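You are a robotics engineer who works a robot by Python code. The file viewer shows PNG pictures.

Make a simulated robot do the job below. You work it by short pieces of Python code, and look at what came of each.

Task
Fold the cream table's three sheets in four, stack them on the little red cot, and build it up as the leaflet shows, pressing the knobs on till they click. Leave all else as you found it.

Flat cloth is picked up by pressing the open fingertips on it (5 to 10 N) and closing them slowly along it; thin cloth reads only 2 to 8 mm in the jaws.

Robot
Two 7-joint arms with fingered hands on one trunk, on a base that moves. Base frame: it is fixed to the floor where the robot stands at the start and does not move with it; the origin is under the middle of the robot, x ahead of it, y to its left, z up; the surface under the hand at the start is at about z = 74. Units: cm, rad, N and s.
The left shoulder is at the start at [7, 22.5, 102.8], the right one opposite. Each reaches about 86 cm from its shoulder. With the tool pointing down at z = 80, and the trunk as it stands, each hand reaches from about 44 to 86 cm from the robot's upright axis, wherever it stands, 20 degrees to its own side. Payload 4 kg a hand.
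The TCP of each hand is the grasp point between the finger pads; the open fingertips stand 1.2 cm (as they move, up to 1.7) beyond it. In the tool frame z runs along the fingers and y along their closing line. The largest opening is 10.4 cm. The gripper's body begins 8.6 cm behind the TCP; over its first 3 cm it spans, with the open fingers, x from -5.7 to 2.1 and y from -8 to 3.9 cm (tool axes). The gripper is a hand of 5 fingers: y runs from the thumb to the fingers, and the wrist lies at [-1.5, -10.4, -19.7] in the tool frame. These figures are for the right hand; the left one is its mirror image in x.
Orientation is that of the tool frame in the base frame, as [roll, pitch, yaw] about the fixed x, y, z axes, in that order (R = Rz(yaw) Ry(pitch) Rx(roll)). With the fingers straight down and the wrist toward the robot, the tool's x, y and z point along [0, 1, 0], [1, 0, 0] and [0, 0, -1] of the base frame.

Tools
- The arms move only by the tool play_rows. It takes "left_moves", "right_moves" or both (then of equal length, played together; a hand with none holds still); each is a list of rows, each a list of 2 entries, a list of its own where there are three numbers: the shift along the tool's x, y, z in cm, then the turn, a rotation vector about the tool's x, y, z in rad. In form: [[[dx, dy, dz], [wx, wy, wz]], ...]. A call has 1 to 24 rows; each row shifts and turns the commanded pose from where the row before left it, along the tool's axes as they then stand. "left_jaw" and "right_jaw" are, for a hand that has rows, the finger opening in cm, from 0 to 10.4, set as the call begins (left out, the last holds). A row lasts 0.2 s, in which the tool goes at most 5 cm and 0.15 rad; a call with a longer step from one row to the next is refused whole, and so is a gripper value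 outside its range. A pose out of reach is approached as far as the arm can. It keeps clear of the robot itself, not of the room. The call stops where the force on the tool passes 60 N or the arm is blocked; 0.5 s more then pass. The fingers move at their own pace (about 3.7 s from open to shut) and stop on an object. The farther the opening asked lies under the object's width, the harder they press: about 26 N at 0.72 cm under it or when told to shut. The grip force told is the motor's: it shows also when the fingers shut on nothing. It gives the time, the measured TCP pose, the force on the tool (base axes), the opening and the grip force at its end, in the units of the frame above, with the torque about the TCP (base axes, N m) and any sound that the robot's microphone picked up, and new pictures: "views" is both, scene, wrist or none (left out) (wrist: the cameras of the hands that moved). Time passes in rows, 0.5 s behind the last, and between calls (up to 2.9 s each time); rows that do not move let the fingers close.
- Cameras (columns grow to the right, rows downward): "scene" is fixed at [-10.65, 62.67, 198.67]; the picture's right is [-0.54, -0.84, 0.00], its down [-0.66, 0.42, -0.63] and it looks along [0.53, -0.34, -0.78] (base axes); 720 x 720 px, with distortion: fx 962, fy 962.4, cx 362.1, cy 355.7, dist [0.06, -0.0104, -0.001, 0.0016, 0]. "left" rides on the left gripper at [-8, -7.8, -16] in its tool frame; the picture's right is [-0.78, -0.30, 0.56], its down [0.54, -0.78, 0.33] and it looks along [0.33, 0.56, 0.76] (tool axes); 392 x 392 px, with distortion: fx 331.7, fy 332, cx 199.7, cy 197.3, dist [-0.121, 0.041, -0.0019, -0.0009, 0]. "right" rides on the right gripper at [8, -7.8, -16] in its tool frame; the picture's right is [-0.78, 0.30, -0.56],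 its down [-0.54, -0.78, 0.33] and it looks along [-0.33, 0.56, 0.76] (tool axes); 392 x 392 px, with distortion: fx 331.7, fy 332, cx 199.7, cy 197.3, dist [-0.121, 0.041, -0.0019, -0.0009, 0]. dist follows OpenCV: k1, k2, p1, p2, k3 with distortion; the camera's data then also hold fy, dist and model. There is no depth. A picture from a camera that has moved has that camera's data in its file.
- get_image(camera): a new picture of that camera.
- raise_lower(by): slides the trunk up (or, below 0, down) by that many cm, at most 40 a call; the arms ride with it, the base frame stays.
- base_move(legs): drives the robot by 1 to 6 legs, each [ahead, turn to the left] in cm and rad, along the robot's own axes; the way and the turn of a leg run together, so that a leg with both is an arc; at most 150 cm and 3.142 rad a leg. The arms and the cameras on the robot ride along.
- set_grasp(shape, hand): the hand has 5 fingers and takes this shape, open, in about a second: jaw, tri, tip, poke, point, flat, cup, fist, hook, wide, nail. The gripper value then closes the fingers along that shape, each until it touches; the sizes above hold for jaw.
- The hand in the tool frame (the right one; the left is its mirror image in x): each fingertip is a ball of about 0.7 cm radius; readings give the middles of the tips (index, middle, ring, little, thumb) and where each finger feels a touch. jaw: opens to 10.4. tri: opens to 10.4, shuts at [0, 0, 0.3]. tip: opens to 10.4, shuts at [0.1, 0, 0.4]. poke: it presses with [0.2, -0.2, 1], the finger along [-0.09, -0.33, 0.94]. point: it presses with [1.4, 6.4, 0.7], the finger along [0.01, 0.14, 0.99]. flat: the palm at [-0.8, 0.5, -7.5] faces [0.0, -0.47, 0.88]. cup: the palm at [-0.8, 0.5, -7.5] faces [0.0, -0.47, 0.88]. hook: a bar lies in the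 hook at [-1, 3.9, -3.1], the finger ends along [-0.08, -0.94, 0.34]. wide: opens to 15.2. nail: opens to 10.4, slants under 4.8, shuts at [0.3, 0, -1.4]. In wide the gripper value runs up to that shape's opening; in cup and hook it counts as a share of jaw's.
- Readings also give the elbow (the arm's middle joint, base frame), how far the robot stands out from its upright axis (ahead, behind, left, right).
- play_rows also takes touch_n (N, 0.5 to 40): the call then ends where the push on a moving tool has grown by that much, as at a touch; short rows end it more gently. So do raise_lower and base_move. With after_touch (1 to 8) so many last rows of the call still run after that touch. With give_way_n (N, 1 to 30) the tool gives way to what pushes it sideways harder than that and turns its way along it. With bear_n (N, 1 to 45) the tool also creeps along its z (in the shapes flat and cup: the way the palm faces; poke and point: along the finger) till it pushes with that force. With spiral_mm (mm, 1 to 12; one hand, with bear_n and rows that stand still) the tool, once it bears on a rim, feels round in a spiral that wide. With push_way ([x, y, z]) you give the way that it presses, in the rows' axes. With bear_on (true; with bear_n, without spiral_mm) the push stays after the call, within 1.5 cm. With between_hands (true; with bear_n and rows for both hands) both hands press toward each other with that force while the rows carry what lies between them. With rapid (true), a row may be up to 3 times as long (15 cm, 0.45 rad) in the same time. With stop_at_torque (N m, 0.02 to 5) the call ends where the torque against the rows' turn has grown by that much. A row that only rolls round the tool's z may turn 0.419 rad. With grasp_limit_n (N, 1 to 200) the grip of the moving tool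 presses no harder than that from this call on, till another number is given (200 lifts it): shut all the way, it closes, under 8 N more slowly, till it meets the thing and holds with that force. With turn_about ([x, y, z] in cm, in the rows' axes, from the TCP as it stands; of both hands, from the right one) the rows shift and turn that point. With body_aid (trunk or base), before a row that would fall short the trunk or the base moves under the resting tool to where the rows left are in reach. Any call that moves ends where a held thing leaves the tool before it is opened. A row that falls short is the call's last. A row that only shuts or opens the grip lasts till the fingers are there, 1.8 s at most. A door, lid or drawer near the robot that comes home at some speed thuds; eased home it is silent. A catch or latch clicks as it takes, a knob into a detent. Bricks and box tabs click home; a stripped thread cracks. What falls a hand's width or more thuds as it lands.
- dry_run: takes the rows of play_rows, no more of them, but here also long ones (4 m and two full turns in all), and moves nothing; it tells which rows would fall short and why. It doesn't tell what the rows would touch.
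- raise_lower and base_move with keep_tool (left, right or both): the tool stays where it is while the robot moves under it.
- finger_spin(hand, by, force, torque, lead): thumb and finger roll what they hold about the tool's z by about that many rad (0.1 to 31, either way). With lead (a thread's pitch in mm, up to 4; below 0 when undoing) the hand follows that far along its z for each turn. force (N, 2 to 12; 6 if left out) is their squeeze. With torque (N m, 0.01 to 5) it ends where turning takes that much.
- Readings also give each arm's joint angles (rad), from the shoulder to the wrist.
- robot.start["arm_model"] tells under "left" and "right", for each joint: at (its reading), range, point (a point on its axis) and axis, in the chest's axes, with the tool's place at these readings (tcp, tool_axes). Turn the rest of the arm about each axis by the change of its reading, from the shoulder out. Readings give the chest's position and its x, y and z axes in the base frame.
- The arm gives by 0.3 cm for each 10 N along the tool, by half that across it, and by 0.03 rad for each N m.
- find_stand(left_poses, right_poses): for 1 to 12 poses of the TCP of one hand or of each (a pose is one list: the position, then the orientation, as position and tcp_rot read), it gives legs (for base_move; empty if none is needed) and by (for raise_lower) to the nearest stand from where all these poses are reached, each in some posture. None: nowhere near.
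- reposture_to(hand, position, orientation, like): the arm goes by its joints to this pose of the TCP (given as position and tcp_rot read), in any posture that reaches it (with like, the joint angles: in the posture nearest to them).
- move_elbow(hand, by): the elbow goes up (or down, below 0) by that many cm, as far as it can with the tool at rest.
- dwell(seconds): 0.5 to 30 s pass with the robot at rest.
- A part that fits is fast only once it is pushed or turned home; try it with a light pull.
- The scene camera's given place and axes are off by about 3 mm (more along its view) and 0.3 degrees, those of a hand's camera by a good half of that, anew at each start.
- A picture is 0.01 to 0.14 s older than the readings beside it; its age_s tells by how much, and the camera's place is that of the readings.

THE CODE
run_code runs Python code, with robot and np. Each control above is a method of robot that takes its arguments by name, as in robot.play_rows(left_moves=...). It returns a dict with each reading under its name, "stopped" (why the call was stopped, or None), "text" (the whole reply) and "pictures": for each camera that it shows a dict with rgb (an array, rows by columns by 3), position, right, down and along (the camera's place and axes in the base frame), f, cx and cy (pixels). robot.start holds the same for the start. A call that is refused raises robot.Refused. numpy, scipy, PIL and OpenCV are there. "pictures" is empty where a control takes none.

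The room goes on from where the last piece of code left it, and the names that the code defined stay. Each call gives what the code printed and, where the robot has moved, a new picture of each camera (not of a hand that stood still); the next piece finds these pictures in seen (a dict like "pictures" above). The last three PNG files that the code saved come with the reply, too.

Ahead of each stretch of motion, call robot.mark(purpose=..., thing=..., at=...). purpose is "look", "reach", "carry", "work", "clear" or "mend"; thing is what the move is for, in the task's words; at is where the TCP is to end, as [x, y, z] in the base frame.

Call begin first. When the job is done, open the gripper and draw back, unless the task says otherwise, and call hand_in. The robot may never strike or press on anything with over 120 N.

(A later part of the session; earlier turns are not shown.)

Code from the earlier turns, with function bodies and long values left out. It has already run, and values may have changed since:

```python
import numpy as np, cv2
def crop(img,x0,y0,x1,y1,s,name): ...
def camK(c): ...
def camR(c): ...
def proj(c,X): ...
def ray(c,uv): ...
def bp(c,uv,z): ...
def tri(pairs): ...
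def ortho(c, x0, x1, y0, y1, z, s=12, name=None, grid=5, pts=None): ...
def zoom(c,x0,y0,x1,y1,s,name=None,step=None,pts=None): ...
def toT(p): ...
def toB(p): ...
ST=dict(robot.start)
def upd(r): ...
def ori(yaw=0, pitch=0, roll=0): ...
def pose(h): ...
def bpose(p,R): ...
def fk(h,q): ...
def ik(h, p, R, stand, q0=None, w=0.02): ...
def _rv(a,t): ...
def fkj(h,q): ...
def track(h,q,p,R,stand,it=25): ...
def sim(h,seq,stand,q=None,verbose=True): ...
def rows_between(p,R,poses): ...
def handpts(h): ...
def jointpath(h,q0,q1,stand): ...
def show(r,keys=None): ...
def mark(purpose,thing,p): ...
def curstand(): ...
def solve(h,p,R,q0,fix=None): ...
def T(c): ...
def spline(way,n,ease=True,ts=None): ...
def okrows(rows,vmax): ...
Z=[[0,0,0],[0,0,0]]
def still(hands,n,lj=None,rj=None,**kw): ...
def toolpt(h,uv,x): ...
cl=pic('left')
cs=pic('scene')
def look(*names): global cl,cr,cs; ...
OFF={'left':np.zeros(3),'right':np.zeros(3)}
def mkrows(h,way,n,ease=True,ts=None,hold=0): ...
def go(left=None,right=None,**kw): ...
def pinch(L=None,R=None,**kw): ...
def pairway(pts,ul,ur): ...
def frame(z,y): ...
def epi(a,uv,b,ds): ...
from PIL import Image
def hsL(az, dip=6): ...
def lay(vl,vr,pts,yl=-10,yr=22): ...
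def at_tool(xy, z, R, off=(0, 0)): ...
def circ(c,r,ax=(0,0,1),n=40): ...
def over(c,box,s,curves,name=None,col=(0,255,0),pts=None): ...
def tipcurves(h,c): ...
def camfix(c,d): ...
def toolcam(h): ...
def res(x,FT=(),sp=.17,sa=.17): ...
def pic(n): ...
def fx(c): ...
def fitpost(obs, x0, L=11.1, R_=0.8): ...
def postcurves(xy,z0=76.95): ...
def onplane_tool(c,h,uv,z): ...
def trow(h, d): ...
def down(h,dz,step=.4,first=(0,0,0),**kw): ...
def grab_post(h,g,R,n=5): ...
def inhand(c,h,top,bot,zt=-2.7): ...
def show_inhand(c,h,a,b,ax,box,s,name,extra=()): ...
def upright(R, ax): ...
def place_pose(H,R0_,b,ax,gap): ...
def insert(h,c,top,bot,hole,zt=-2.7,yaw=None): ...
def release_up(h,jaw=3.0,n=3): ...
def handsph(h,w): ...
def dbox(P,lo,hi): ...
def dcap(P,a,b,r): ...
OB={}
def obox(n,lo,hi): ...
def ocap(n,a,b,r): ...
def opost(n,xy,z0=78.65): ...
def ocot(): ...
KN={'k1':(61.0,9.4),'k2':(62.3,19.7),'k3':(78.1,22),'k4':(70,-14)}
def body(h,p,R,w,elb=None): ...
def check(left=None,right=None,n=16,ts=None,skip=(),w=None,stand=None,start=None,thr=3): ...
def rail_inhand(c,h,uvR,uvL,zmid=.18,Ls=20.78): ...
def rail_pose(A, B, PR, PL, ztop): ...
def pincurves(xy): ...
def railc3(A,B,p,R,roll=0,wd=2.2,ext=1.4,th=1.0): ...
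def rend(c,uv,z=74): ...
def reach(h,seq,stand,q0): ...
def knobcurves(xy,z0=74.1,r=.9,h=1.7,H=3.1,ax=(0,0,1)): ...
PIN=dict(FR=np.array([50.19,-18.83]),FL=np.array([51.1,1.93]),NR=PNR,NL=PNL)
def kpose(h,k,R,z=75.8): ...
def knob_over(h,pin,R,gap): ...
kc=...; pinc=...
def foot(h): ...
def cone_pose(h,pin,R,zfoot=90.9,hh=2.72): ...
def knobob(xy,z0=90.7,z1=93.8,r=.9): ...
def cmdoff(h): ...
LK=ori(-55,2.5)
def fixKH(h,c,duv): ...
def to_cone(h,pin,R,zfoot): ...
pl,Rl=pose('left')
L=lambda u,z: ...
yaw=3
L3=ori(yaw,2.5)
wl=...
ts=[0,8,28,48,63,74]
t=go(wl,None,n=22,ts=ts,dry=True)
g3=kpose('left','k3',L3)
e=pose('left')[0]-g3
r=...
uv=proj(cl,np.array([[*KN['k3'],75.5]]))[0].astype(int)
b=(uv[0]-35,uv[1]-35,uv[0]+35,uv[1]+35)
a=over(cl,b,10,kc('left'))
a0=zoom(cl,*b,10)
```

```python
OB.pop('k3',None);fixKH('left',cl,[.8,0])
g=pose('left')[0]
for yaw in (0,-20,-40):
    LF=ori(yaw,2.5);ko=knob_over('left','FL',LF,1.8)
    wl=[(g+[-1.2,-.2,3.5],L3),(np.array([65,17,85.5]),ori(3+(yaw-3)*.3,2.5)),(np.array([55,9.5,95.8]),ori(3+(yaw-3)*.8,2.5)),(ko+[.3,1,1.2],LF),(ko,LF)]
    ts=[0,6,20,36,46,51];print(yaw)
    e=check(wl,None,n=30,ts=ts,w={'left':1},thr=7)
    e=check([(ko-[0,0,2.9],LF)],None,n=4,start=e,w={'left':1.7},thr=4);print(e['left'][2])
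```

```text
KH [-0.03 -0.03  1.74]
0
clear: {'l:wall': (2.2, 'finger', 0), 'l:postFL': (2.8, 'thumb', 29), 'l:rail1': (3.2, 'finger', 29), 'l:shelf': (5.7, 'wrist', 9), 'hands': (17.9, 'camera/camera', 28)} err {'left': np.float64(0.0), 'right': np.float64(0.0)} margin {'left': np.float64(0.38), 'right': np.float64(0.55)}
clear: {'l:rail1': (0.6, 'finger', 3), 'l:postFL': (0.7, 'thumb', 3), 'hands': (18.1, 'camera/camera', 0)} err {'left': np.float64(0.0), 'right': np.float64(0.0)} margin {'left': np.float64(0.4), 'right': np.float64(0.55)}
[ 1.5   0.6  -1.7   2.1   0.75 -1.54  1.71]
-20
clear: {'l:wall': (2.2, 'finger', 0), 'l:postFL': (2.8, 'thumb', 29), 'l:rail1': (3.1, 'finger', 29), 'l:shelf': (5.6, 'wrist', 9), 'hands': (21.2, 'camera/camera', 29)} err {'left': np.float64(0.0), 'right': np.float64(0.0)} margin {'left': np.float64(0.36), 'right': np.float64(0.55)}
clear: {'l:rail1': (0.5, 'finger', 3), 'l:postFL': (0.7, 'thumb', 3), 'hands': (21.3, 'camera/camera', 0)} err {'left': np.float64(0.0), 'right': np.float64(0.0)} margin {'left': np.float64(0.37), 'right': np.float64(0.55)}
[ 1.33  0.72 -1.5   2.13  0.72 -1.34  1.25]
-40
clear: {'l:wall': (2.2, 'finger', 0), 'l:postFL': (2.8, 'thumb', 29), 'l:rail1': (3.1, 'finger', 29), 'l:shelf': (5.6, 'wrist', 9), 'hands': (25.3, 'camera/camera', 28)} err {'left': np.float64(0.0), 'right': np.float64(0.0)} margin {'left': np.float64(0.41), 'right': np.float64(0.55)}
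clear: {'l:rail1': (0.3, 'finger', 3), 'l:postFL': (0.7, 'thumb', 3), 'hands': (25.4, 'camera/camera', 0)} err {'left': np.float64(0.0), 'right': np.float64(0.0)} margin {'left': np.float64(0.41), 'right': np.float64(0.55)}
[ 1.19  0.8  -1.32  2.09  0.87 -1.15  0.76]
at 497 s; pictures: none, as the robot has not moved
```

```python
yaw=-25;LF=ori(yaw,2.5);ko=knob_over('left','FL',LF,1.8)
wl=[(g+[-1.2,-.2,3.5],L3),(np.array([65,17,85.5]),ori(3+(yaw-3)*.3,2.5)),(np.array([55,9.5,95.8]),ori(3+(yaw-3)*.8,2.5)),(ko+[.3,1,1.2],LF),(ko,LF)]
mark('carry','knob',ko)
rows=[Z]+mkrows('left',wl,18,True,ts);print(okrows(rows,4.5))
r=show(robot.play_rows(left_moves=rows,left_jaw=0,grasp_limit_n=10))
look()
uv=proj(cl,np.array([[*PIN['FL'],92.5]]))[0].astype(int);b=(uv[0]-45,uv[1]-40,uv[0]+35,uv[1]+40)
a=over(cl,b,9,kc('left')+pinc('FL'));a0=zoom(cl,*b,9)
Image.fromarray(np.hstack([a,a0])).save('c.png');print(foot('left'),PIN['FL'],ST['left_fingertips'])
```

```text
True
t=501.2 stopped=None
 left p=[51.09  1.84 95.41] z=[ 0.04 -0.02 -1.  ] y=[ 0.91 -0.42  0.04] w=0.74 grip=9.9 F=[ 0.37 -0.14  0.9 ] q=[ 1.68  0.73 -1.8   2.14  0.89 -1.14  1.31]
 right p=[ 49.12 -32.03 100.91] z=[ 0.03  0.02 -1.  ] y=[0.9  0.43 0.04] w=2.92 grip=0.1 F=[ 0.03 -1.62 -0.5 ] q=[ 0.93  1.05 -0.67  1.97  1.28 -1.3   0.16]
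  | left_touch: [[-0.5, 1.02, 0.26], [0.66, 0.59, 0.35], -, -, [-0.06, -0.7, 0.26]]
  | left joints allow a turn about the tool's z of: [3.84, -1.92]
 base [-0.12, -0.25, 0.227] chest z 117.7
[51.12  1.8  93.67] [51.1   1.93] [[-0.62, 1.28, 0.39], [1.15, 0.93, 0.4], [2.71, 0.59, 0.01], [4.24, 0.79, -1.2], [0.0, -1.3, 0.3]]
at 501 s; pictures: scene, left, c.png
```

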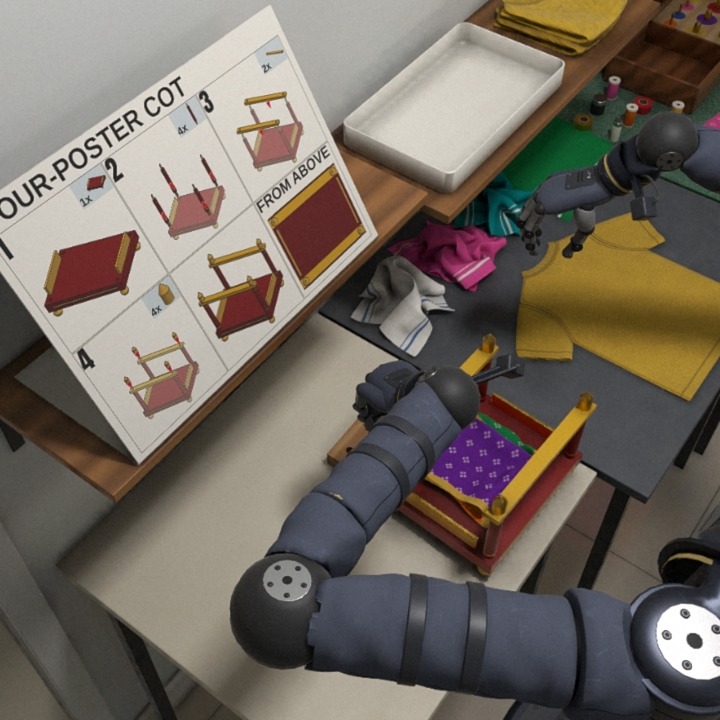

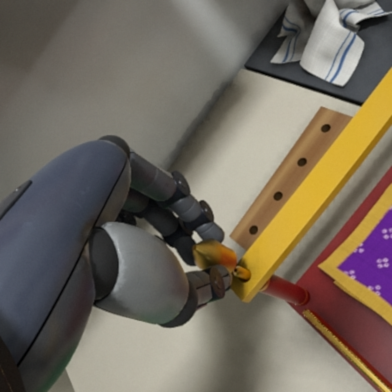

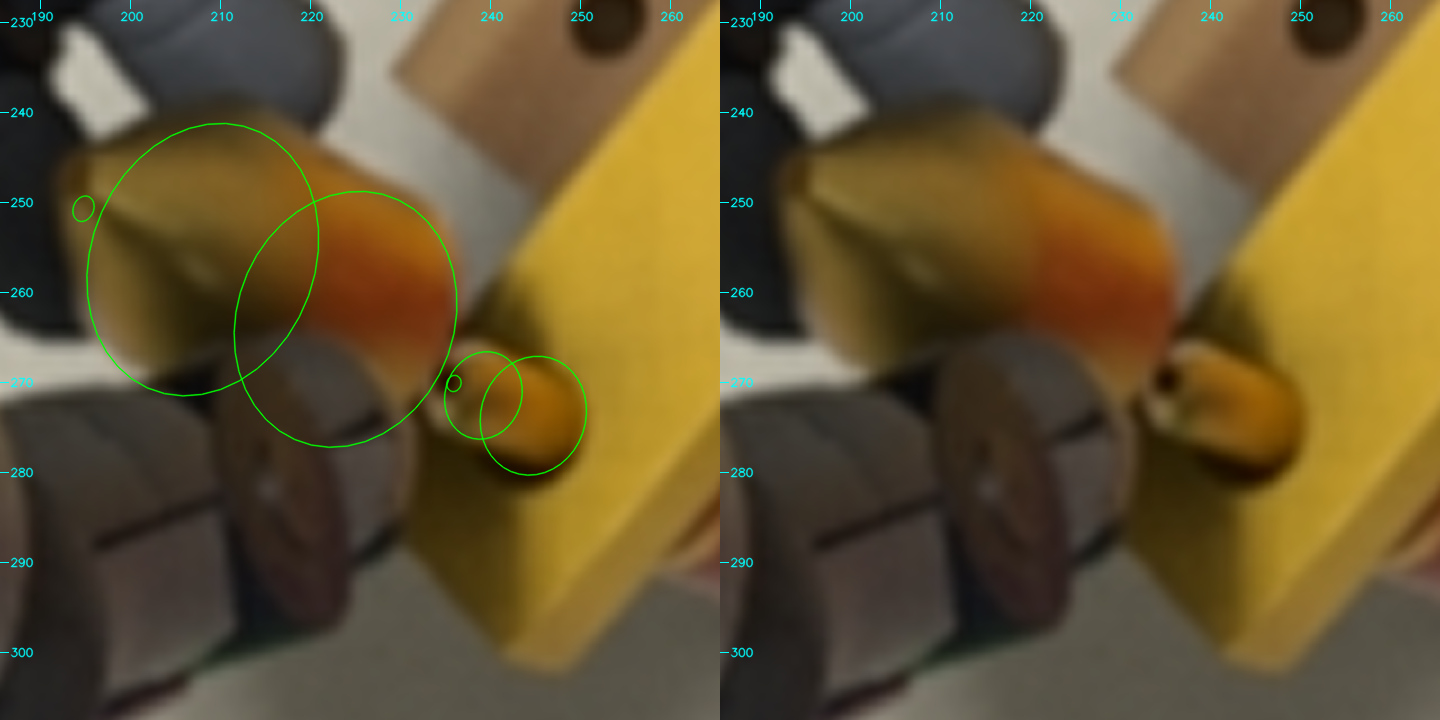

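```python
fixKH('left',cl,[0,-2.0])
uv=proj(cl,np.array([[*PIN['FL'],91.7]]))[0]+[-.5,-.3]
PIN['FL']=bp(cl,np.array([uv]),91.7)[0][:2]
d=PIN['FL']-foot('left')[:2];print(PIN['FL'],foot('left'),d)
p,R=pose('left')
mark('carry','knob',p+[*d,-2.9])
r=down('left',2.55,.33,first=(*d,-.6),touch_n=5)
print(foot('left'))
look('left','scene')
uv=proj(cl,np.array([[*PIN['FL'],92]]))[0].astype(int);b=(uv[0]-45,uv[1]-45,uv[0]+45,uv[1]+45)
a=over(cl,b,8,knobcurves(PIN['FL'],90.8,h=1.8));a0=zoom(cl,*b,8)
Image.fromarray(np.hstack([a,a0])).save('c.png')
```

```text
KH [-0.07  0.09  1.74]
[51.14  1.94] [51.21  1.7  93.67] [-0.06  0.23]
t=503.5 stopped=None
 left p=[51.12  2.1  92.45] z=[ 0.04 -0.02 -1.  ] y=[ 0.91 -0.42  0.05] w=0.74 grip=10.0 F=[0.34 0.62 4.5 ] q=[ 1.63  0.73 -1.84  2.13  0.79 -1.1   1.34]
 right p=[ 49.07 -32.04 100.94] z=[ 0.03  0.02 -1.  ] y=[0.9  0.43 0.04] w=2.92 grip=0.1 F=[-0.1  -1.67 -0.6 ] q=[ 0.93  1.05 -0.67  1.97  1.29 -1.3   0.16]
  | left_touch: [[-0.46, 0.91, 0.29], [0.61, 0.53, 0.3], -, -, [-0.13, -0.78, 0.23]]
  | left joints allow a turn about the tool's z of: [0.698, -1.92]
 base [-0.12, -0.25, 0.227] chest z 117.7
[[-0.62, 1.28, 0.39], [1.15, 0.93, 0.4], [2.71, 0.59, 0.01], [4.24, 0.79, -1.2], [0.0, -1.3, 0.3]]
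[51.24  1.96 90.72]
at 503 s; pictures: scene, left, c.png
```

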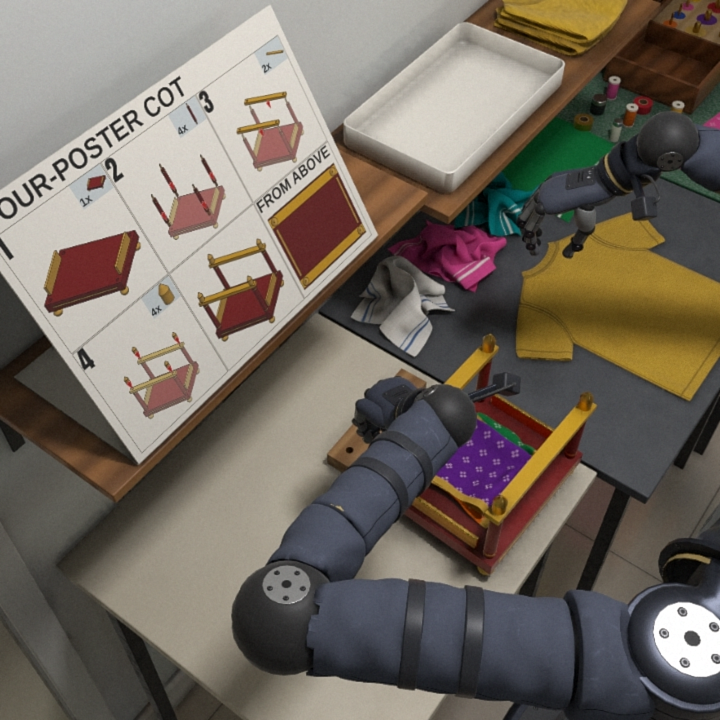

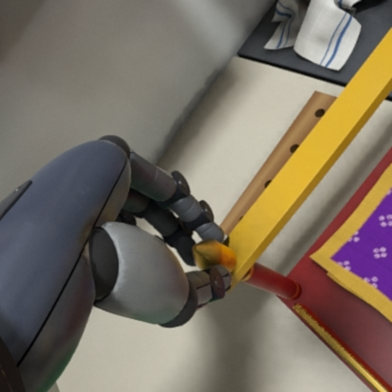

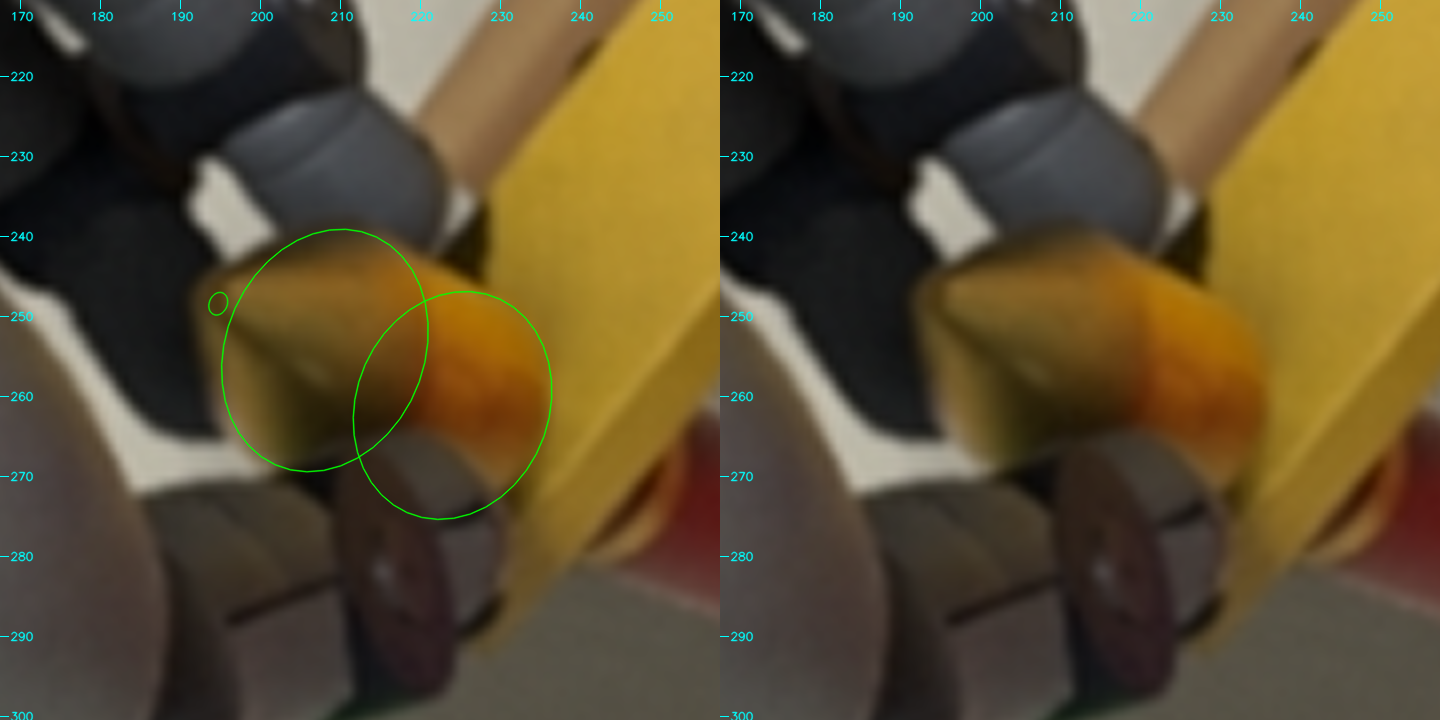

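```python
PIN['FL']=np.array([51.17,1.95])
to_cone('left','FL',LF,90.8)
```

```text
[51.12  1.77 93.88]
t=505.5 stopped=None
 left p=[51.08  1.7  93.71] z=[ 0.04 -0.02 -1.  ] y=[ 0.91 -0.42  0.04] w=1.59 grip=0.0 F=[ 0.16 -0.7  -0.6 ] q=[ 1.65  0.72 -1.82  2.13  0.84 -1.12  1.33]
 right p=[ 49.12 -32.04 100.92] z=[ 0.03  0.02 -1.  ] y=[0.9  0.43 0.04] w=2.92 grip=0.0 F=[-0.   -1.71 -0.7 ] q=[ 0.93  1.05 -0.67  1.97  1.29 -1.3   0.16]
  | left joints allow a turn about the tool's z of: [3.84, -1.92]
 base [-0.12, -0.25, 0.227] chest z 117.7
t=507.3 stopped=None
 left p=[51.07  1.72 93.8 ] z=[ 0.04 -0.02 -1.  ] y=[ 0.91 -0.42  0.04] w=0.41 grip=5.4 F=[ 0.22 -0.83  1.8 ] q=[ 1.65  0.72 -1.82  2.13  0.84 -1.12  1.33]
 right p=[ 49.09 -32.03 100.93] z=[ 0.03  0.02 -1.  ] y=[0.9  0.43 0.04] w=2.92 grip=0.0 F=[ 0.13 -1.65 -0.7 ] q=[ 0.93  1.05 -0.67  1.97  1.29 -1.3   0.16]
  | left_mean force: [0.4, -0.64, 0.64]
  | left_touch: [[-0.28, 0.47, 0.72], [0.71, 0.89, 1.1], -, -, [0.22, -0.59, 0.56]]
  | right_mean force: [0.59, -1.51, -0.63]
  | left joints allow a turn about the tool's z of: [3.84, -1.92]
 base [-0.12, -0.25, 0.227] chest z 117.7
[[-0.58, 0.76, 0.42], [1.1, 1.11, 0.4], [2.71, 0.23, 0.0], [4.18, 0.49, -1.21], [0.06, -1.11, 0.29]]
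at 507 s; pictures: scene, left, c.png
```

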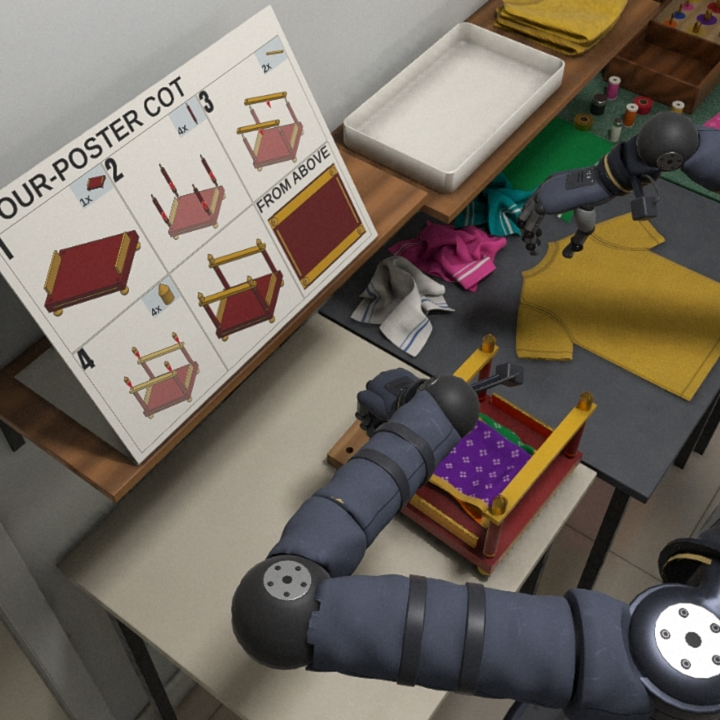

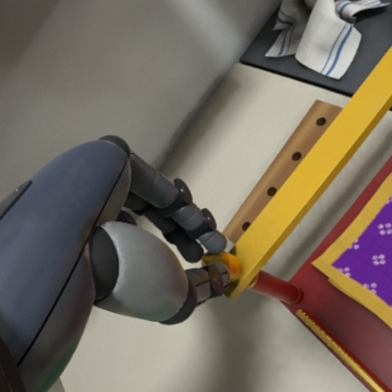

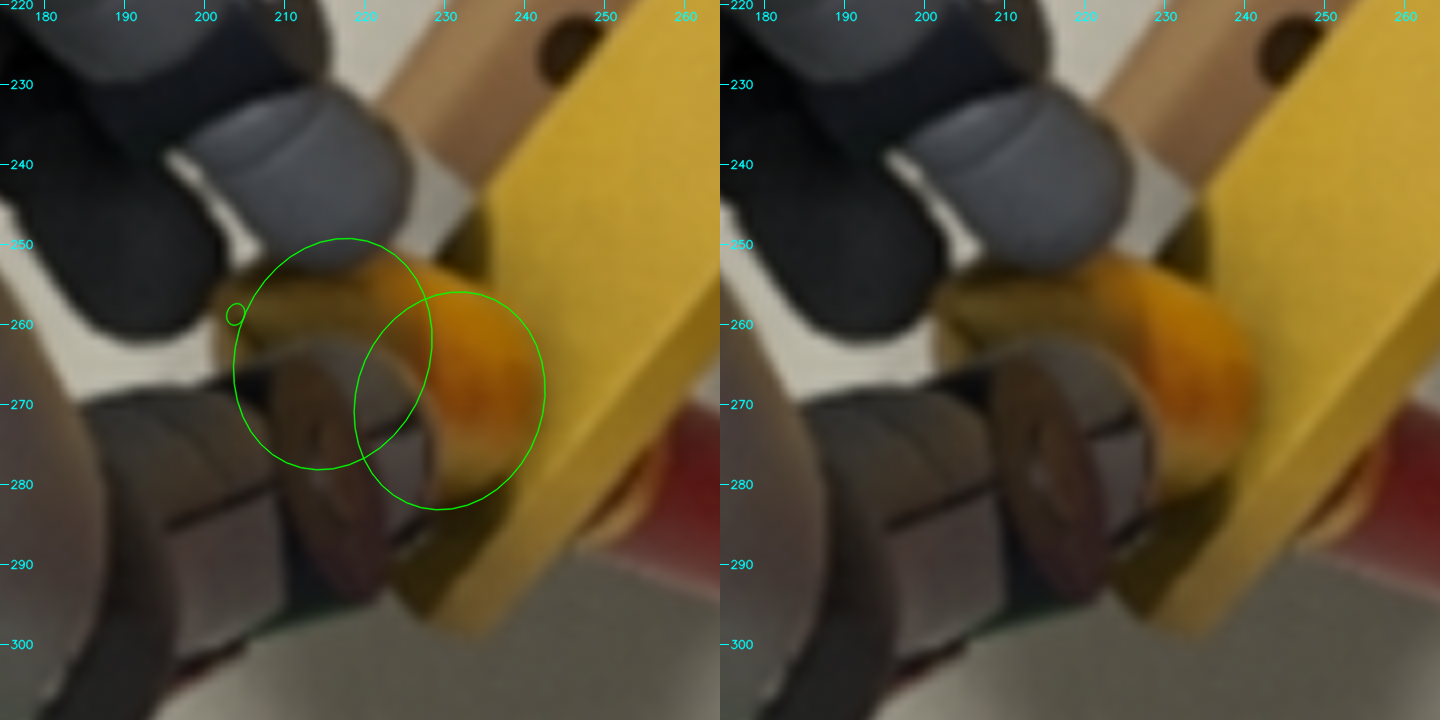

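```python
mark('work','knob',pose('left')[0]+[0,0,-.4])
r=still(['left'],8,bear_n=25)
print(ST['left_fingertips'])
```

```text
t=509.1 stopped=None
 left p=[51.21  1.53 93.47] z=[ 0.05 -0.03 -1.  ] y=[ 0.91 -0.42  0.06] w=0.52 grip=5.0 F=[-0.56 -0.64 25.1 ] q=[ 1.63  0.72 -1.82  2.12  0.81 -1.11  1.34]
 right p=[ 48.88 -32.04 101.01] z=[ 0.03  0.02 -1.  ] y=[0.9  0.43 0.04] w=2.92 grip=0.1 F=[ 0.49 -1.25 -1.  ] q=[ 0.93  1.05 -0.67  1.97  1.28 -1.3   0.16]
  | left_mean force: [-0.12, -0.74, 19.58]
  | left_touch: [[-0.34, 0.56, 0.73], [0.74, 0.75, 0.87], -, -, [0.17, -0.74, 0.62]]
  | right_mean force: [0.88, -1.05, -0.87]
  | left joints allow a turn about the tool's z of: [3.84, -1.92]
  | heard: snap
 base [-0.12, -0.25, 0.227] chest z 117.7
[[-0.56, 0.95, 0.37], [1.1, 1.11, 0.4], [2.71, 0.23, 0.0], [4.18, 0.49, -1.21], [0.14, -1.02, 0.32]]
at 509 s; pictures: scene, left
```

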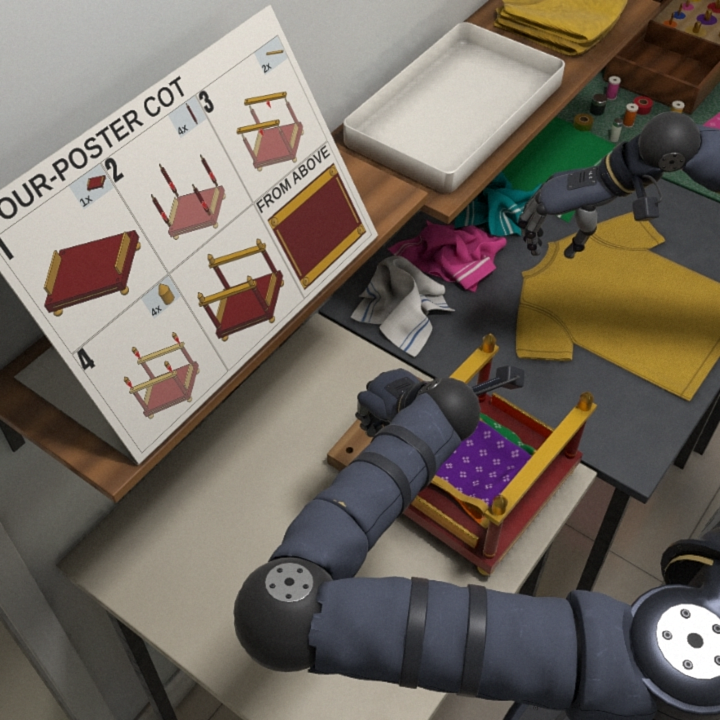

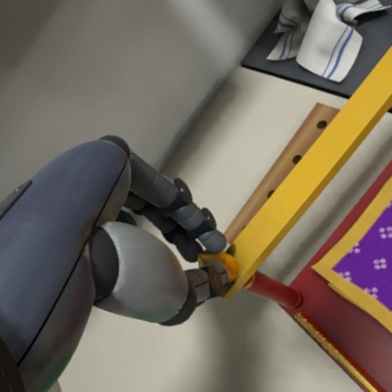

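```python
OB['kFL']=knobob(PIN['FL'])
pl,Rl=pose('left');OFF['left']=cmdoff('left');print(OFF['left'])
LE=ori(-60,2.5)
wl=[(pl+[0,.1,3.8],LF),(np.array([48.5,11,100.]),ori(-40,2.5)),(np.array([46,23,100.5]),LE)]
ts=[0,8,19,32]
check(wl,None,n=20,ts=ts,w={'left':7},thr=7)
mark('clear','cot',wl[-1][0])
rows=mkrows('left',wl,13,True,ts);print(okrows(rows,4.5))
r=show(robot.play_rows(left_moves=rows,right_moves=[Z]*len(rows),left_jaw=8,right_jaw=8))
look()
Image.fromarray(zoom(cs,370,320,610,590,4)).save('a.png')
Image.fromarray(zoom(cl,120,0,392,272,4)).save('b.png')
```

```text
[-0.04  0.14 -1.31]
clear: {'l:kFL': (2.4, 'thumb', 0), 'l:rail1': (3.1, 'thumb', 0), 'l:postFL': (3.4, 'thumb', 0), 'hands': (21.6, 'camera/camera', 4)} err {'left': np.float64(0.0), 'right': np.float64(0.0)} margin {'left': np.float64(0.26), 'right': np.float64(0.54)}
True
t=512.2 stopped=None
 left p=[ 46.17  23.   100.81] z=[ 0.01 -0.03 -1.  ] y=[ 0.5  -0.87  0.03] w=8.03 grip=0.1 F=[ 0.15 -1.02  0.5 ] q=[ 1.79  1.51 -1.71  2.14  1.84 -0.99 -0.34]
 right p=[ 49.12 -32.03 100.92] z=[ 0.03  0.02 -1.  ] y=[0.9  0.43 0.04] w=8.18 grip=0.1 F=[-0.4  -1.35 -1.3 ] q=[ 0.93  1.05 -0.67  1.97  1.29 -1.3   0.16]
  | left joints allow a turn about the tool's z of: [2.967, -2.793]
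  | right joints allow a turn about the tool's z of: [2.793, -3.142]
 base [-0.12, -0.25, 0.227] chest z 117.7
at 512 s; pictures: scene, right, left, a.png, b.png
```

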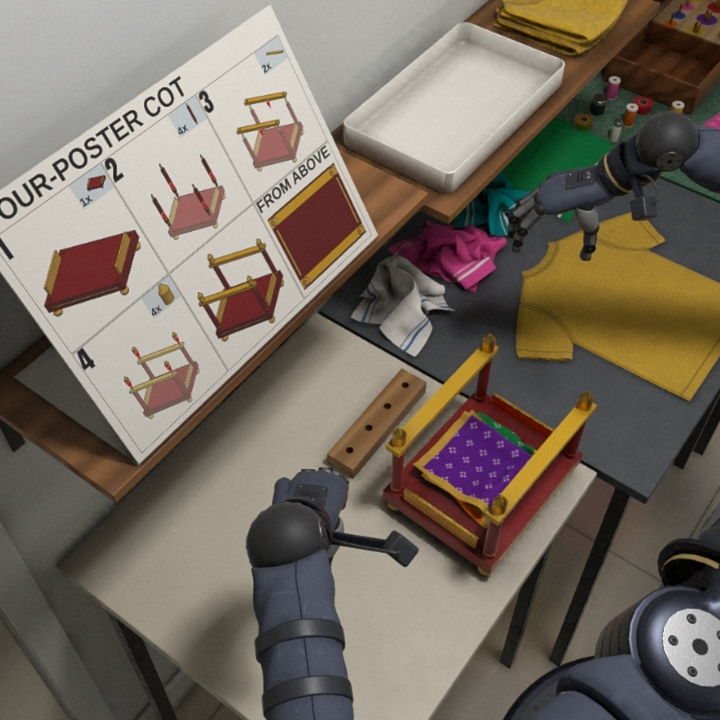

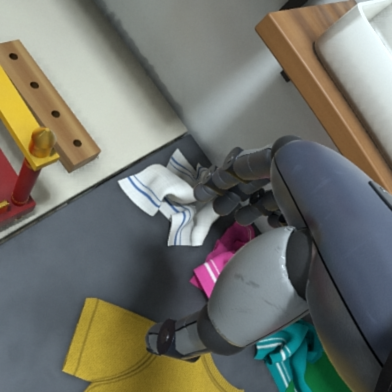

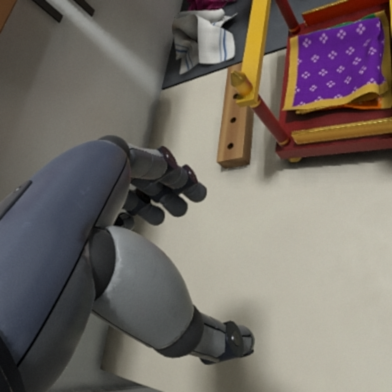

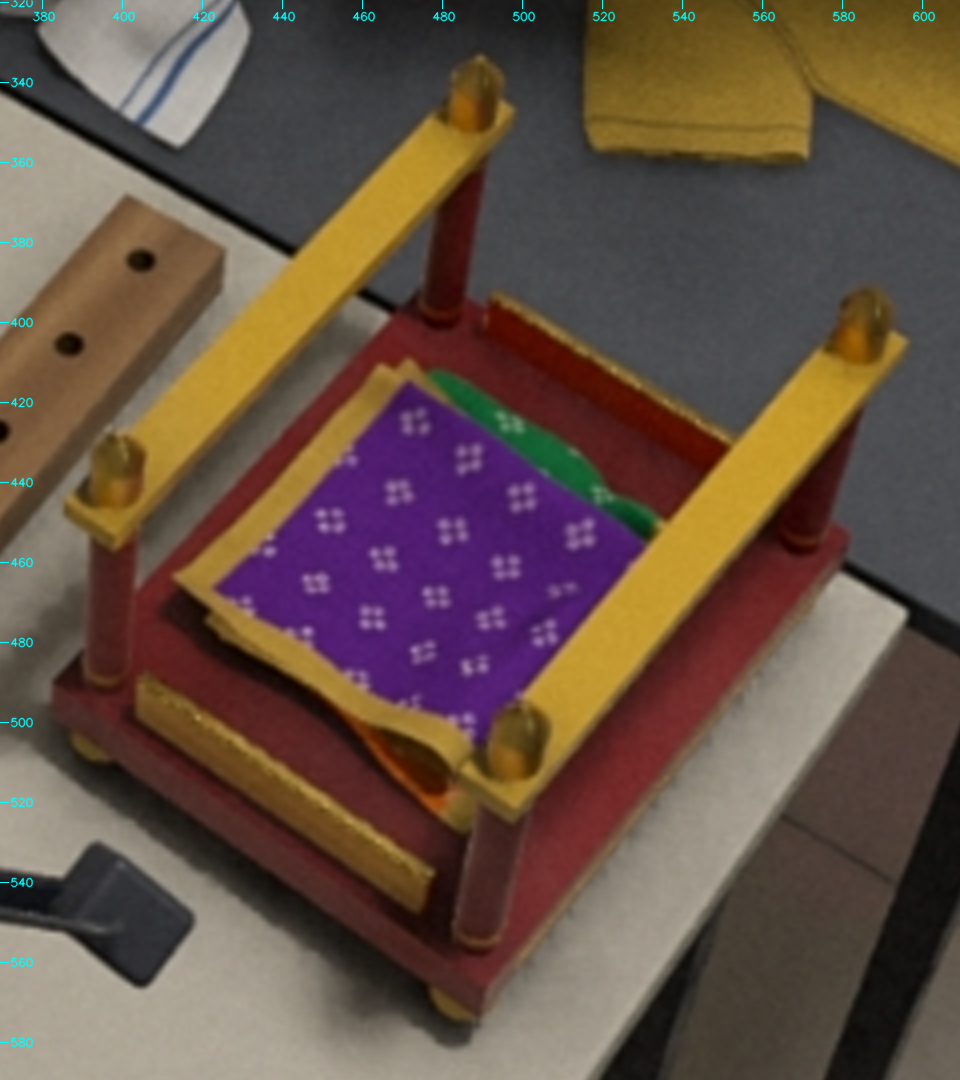

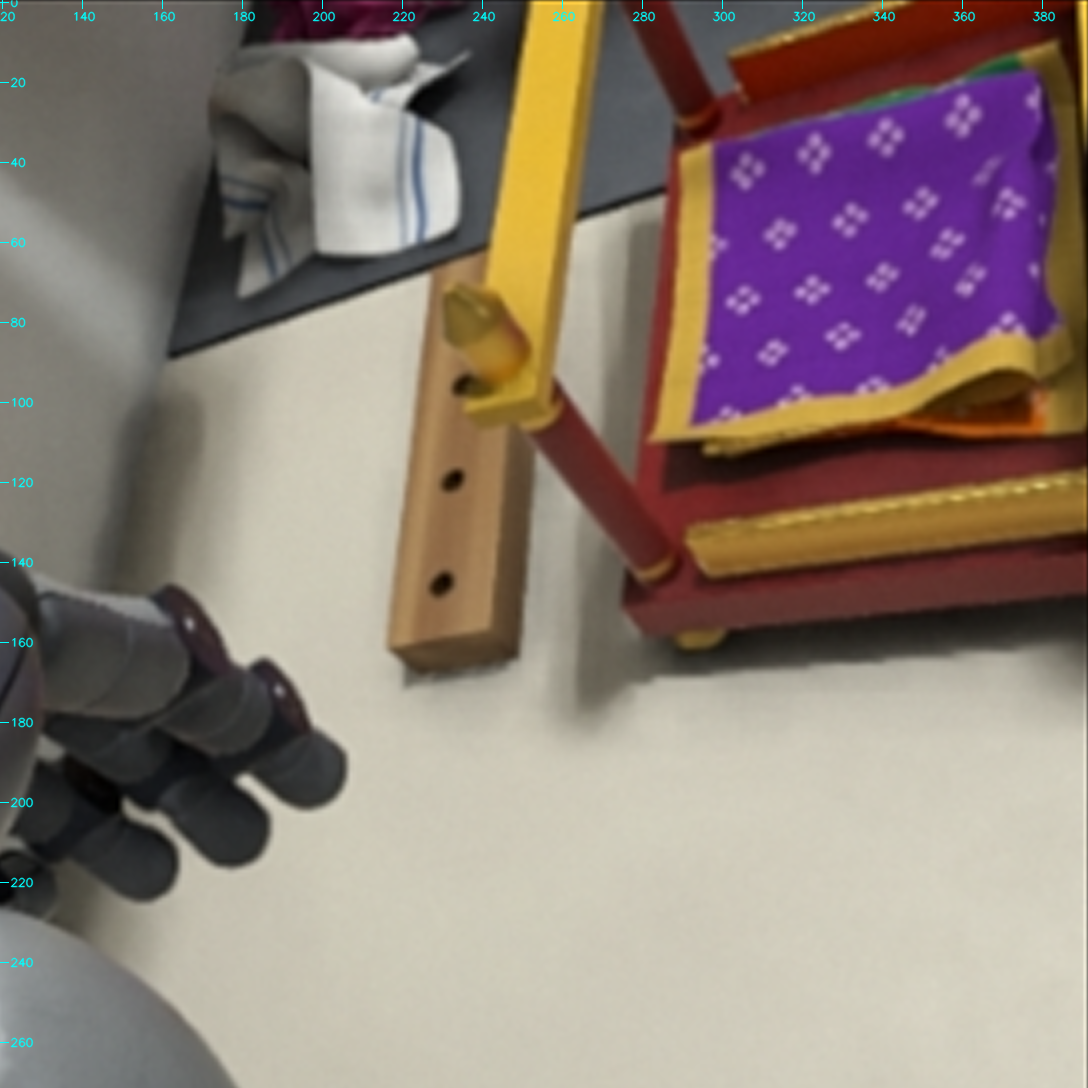

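```python
s0=robot.start['pictures']['scene']['rgb'];s1=cs['rgb']
Image.fromarray(np.hstack([s0,s1]).astype(np.uint8)).save('a.png')
Image.fromarray(zoom(cs,0,20,390,470,3)).save('b.png')
d=np.abs(cv2.GaussianBlur(np.array(s0,np.float32),(3,3),0)-cv2.GaussianBlur(np.array(s1,np.float32),(3,3),0)).max(2)
Image.fromarray(np.clip(d*3,0,255).astype(np.uint8)).save('c.png')
```

```text
at 512 s; pictures: a.png, b.png, c.png
```

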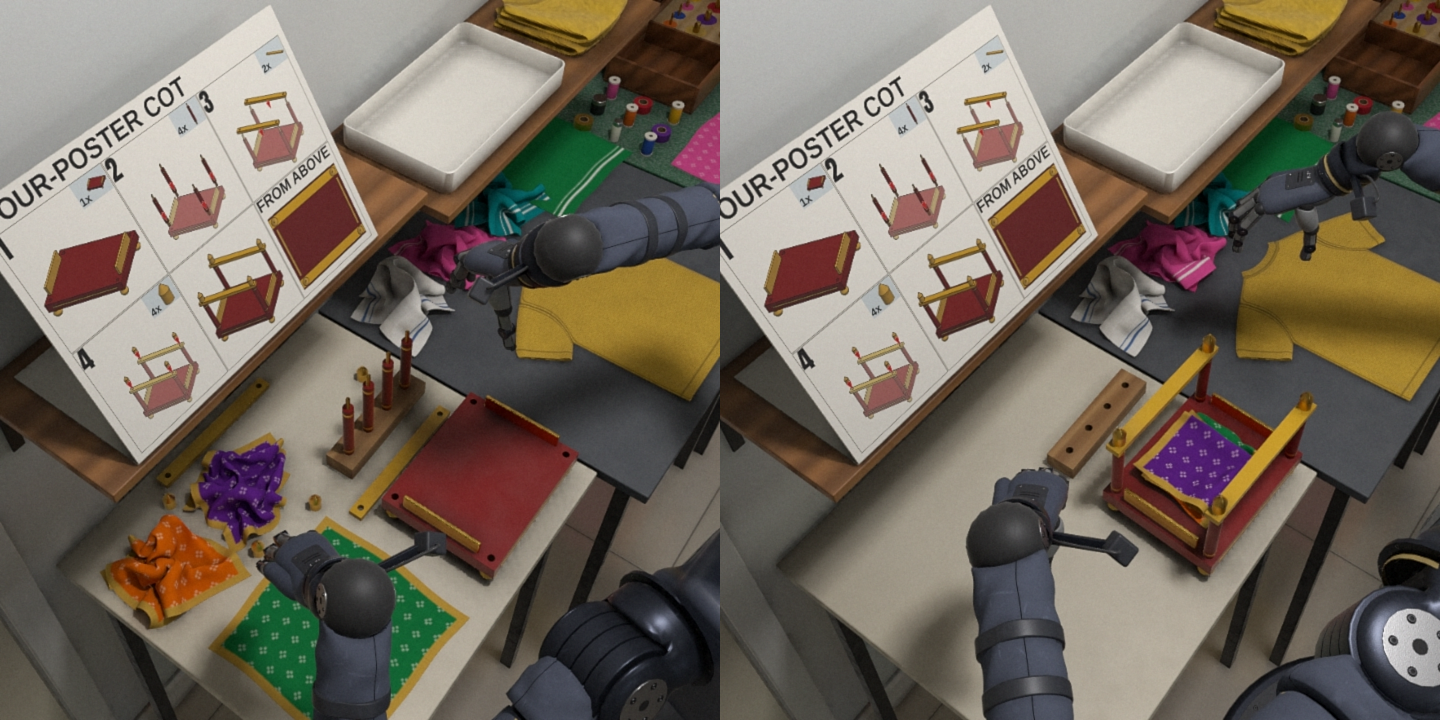

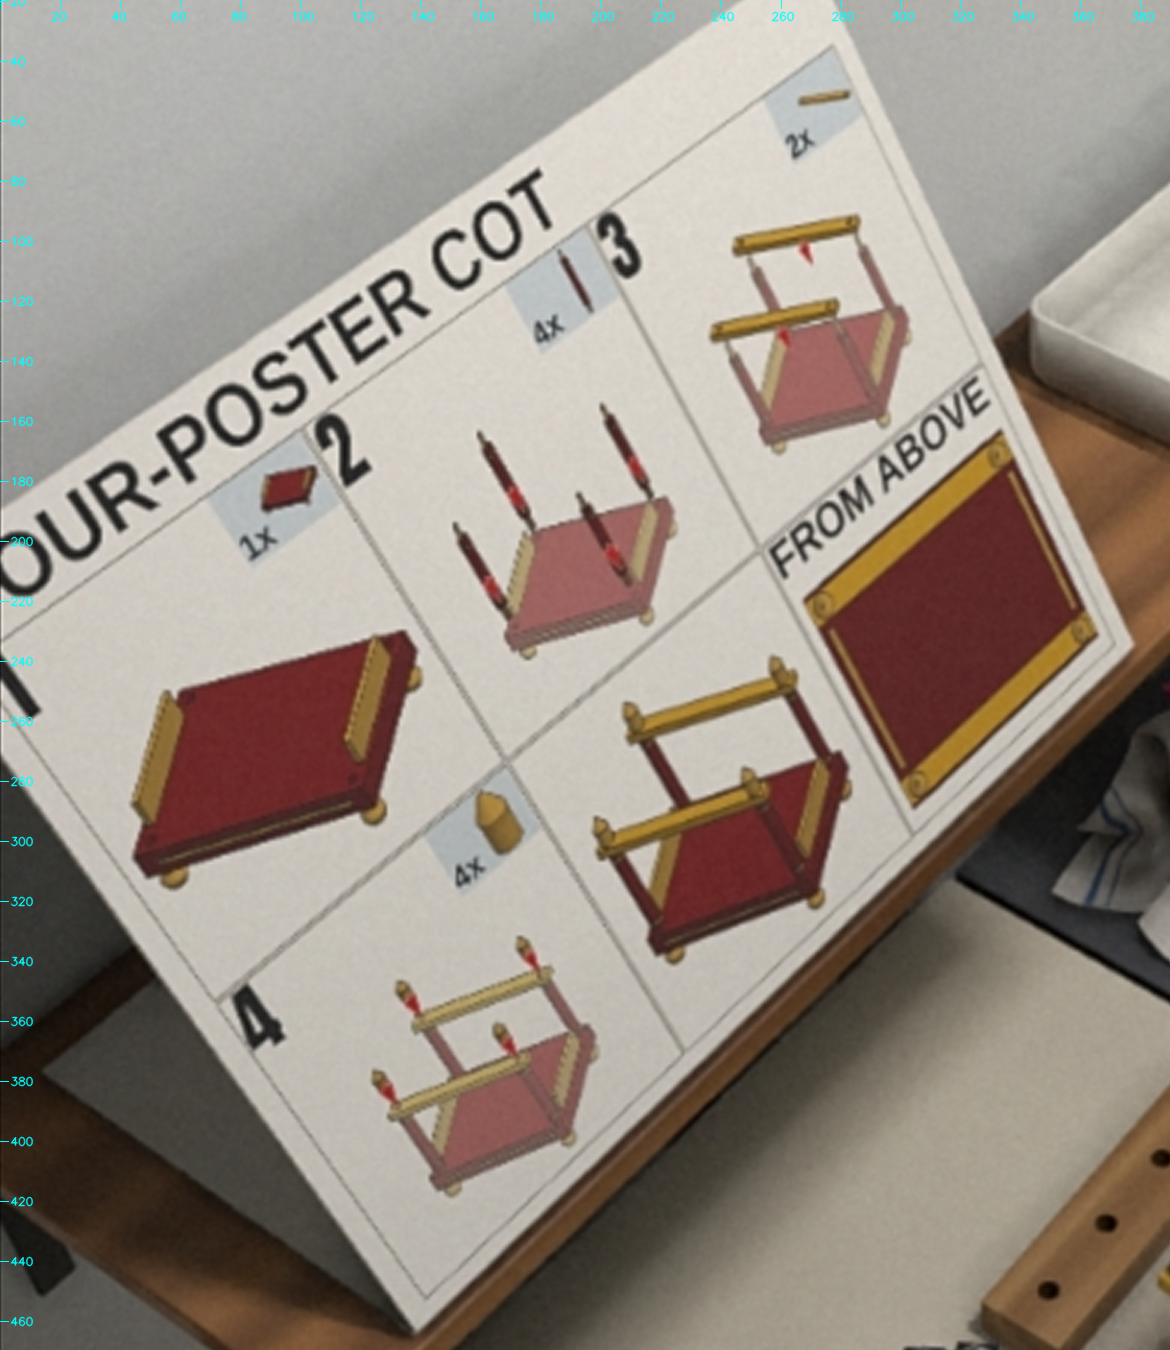

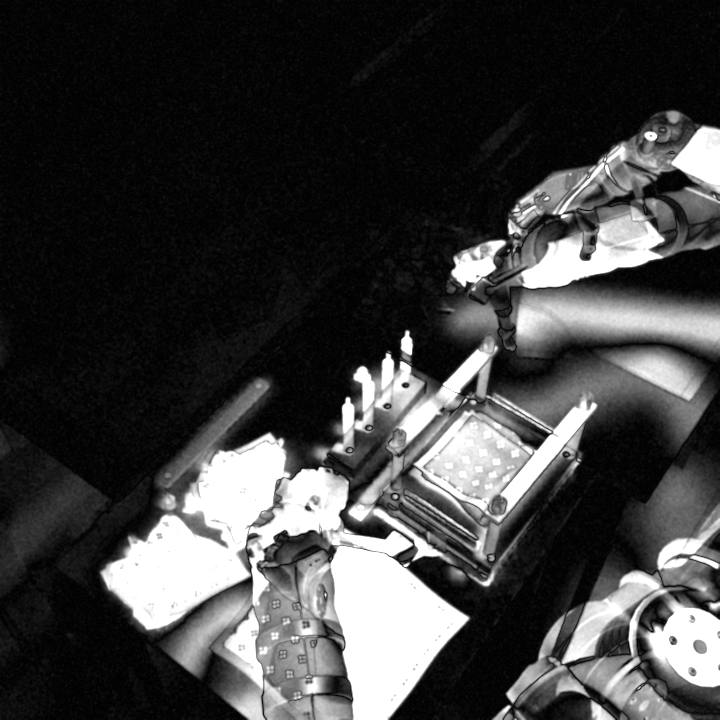

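Request:
hand_in()

```text
Handed in.
```

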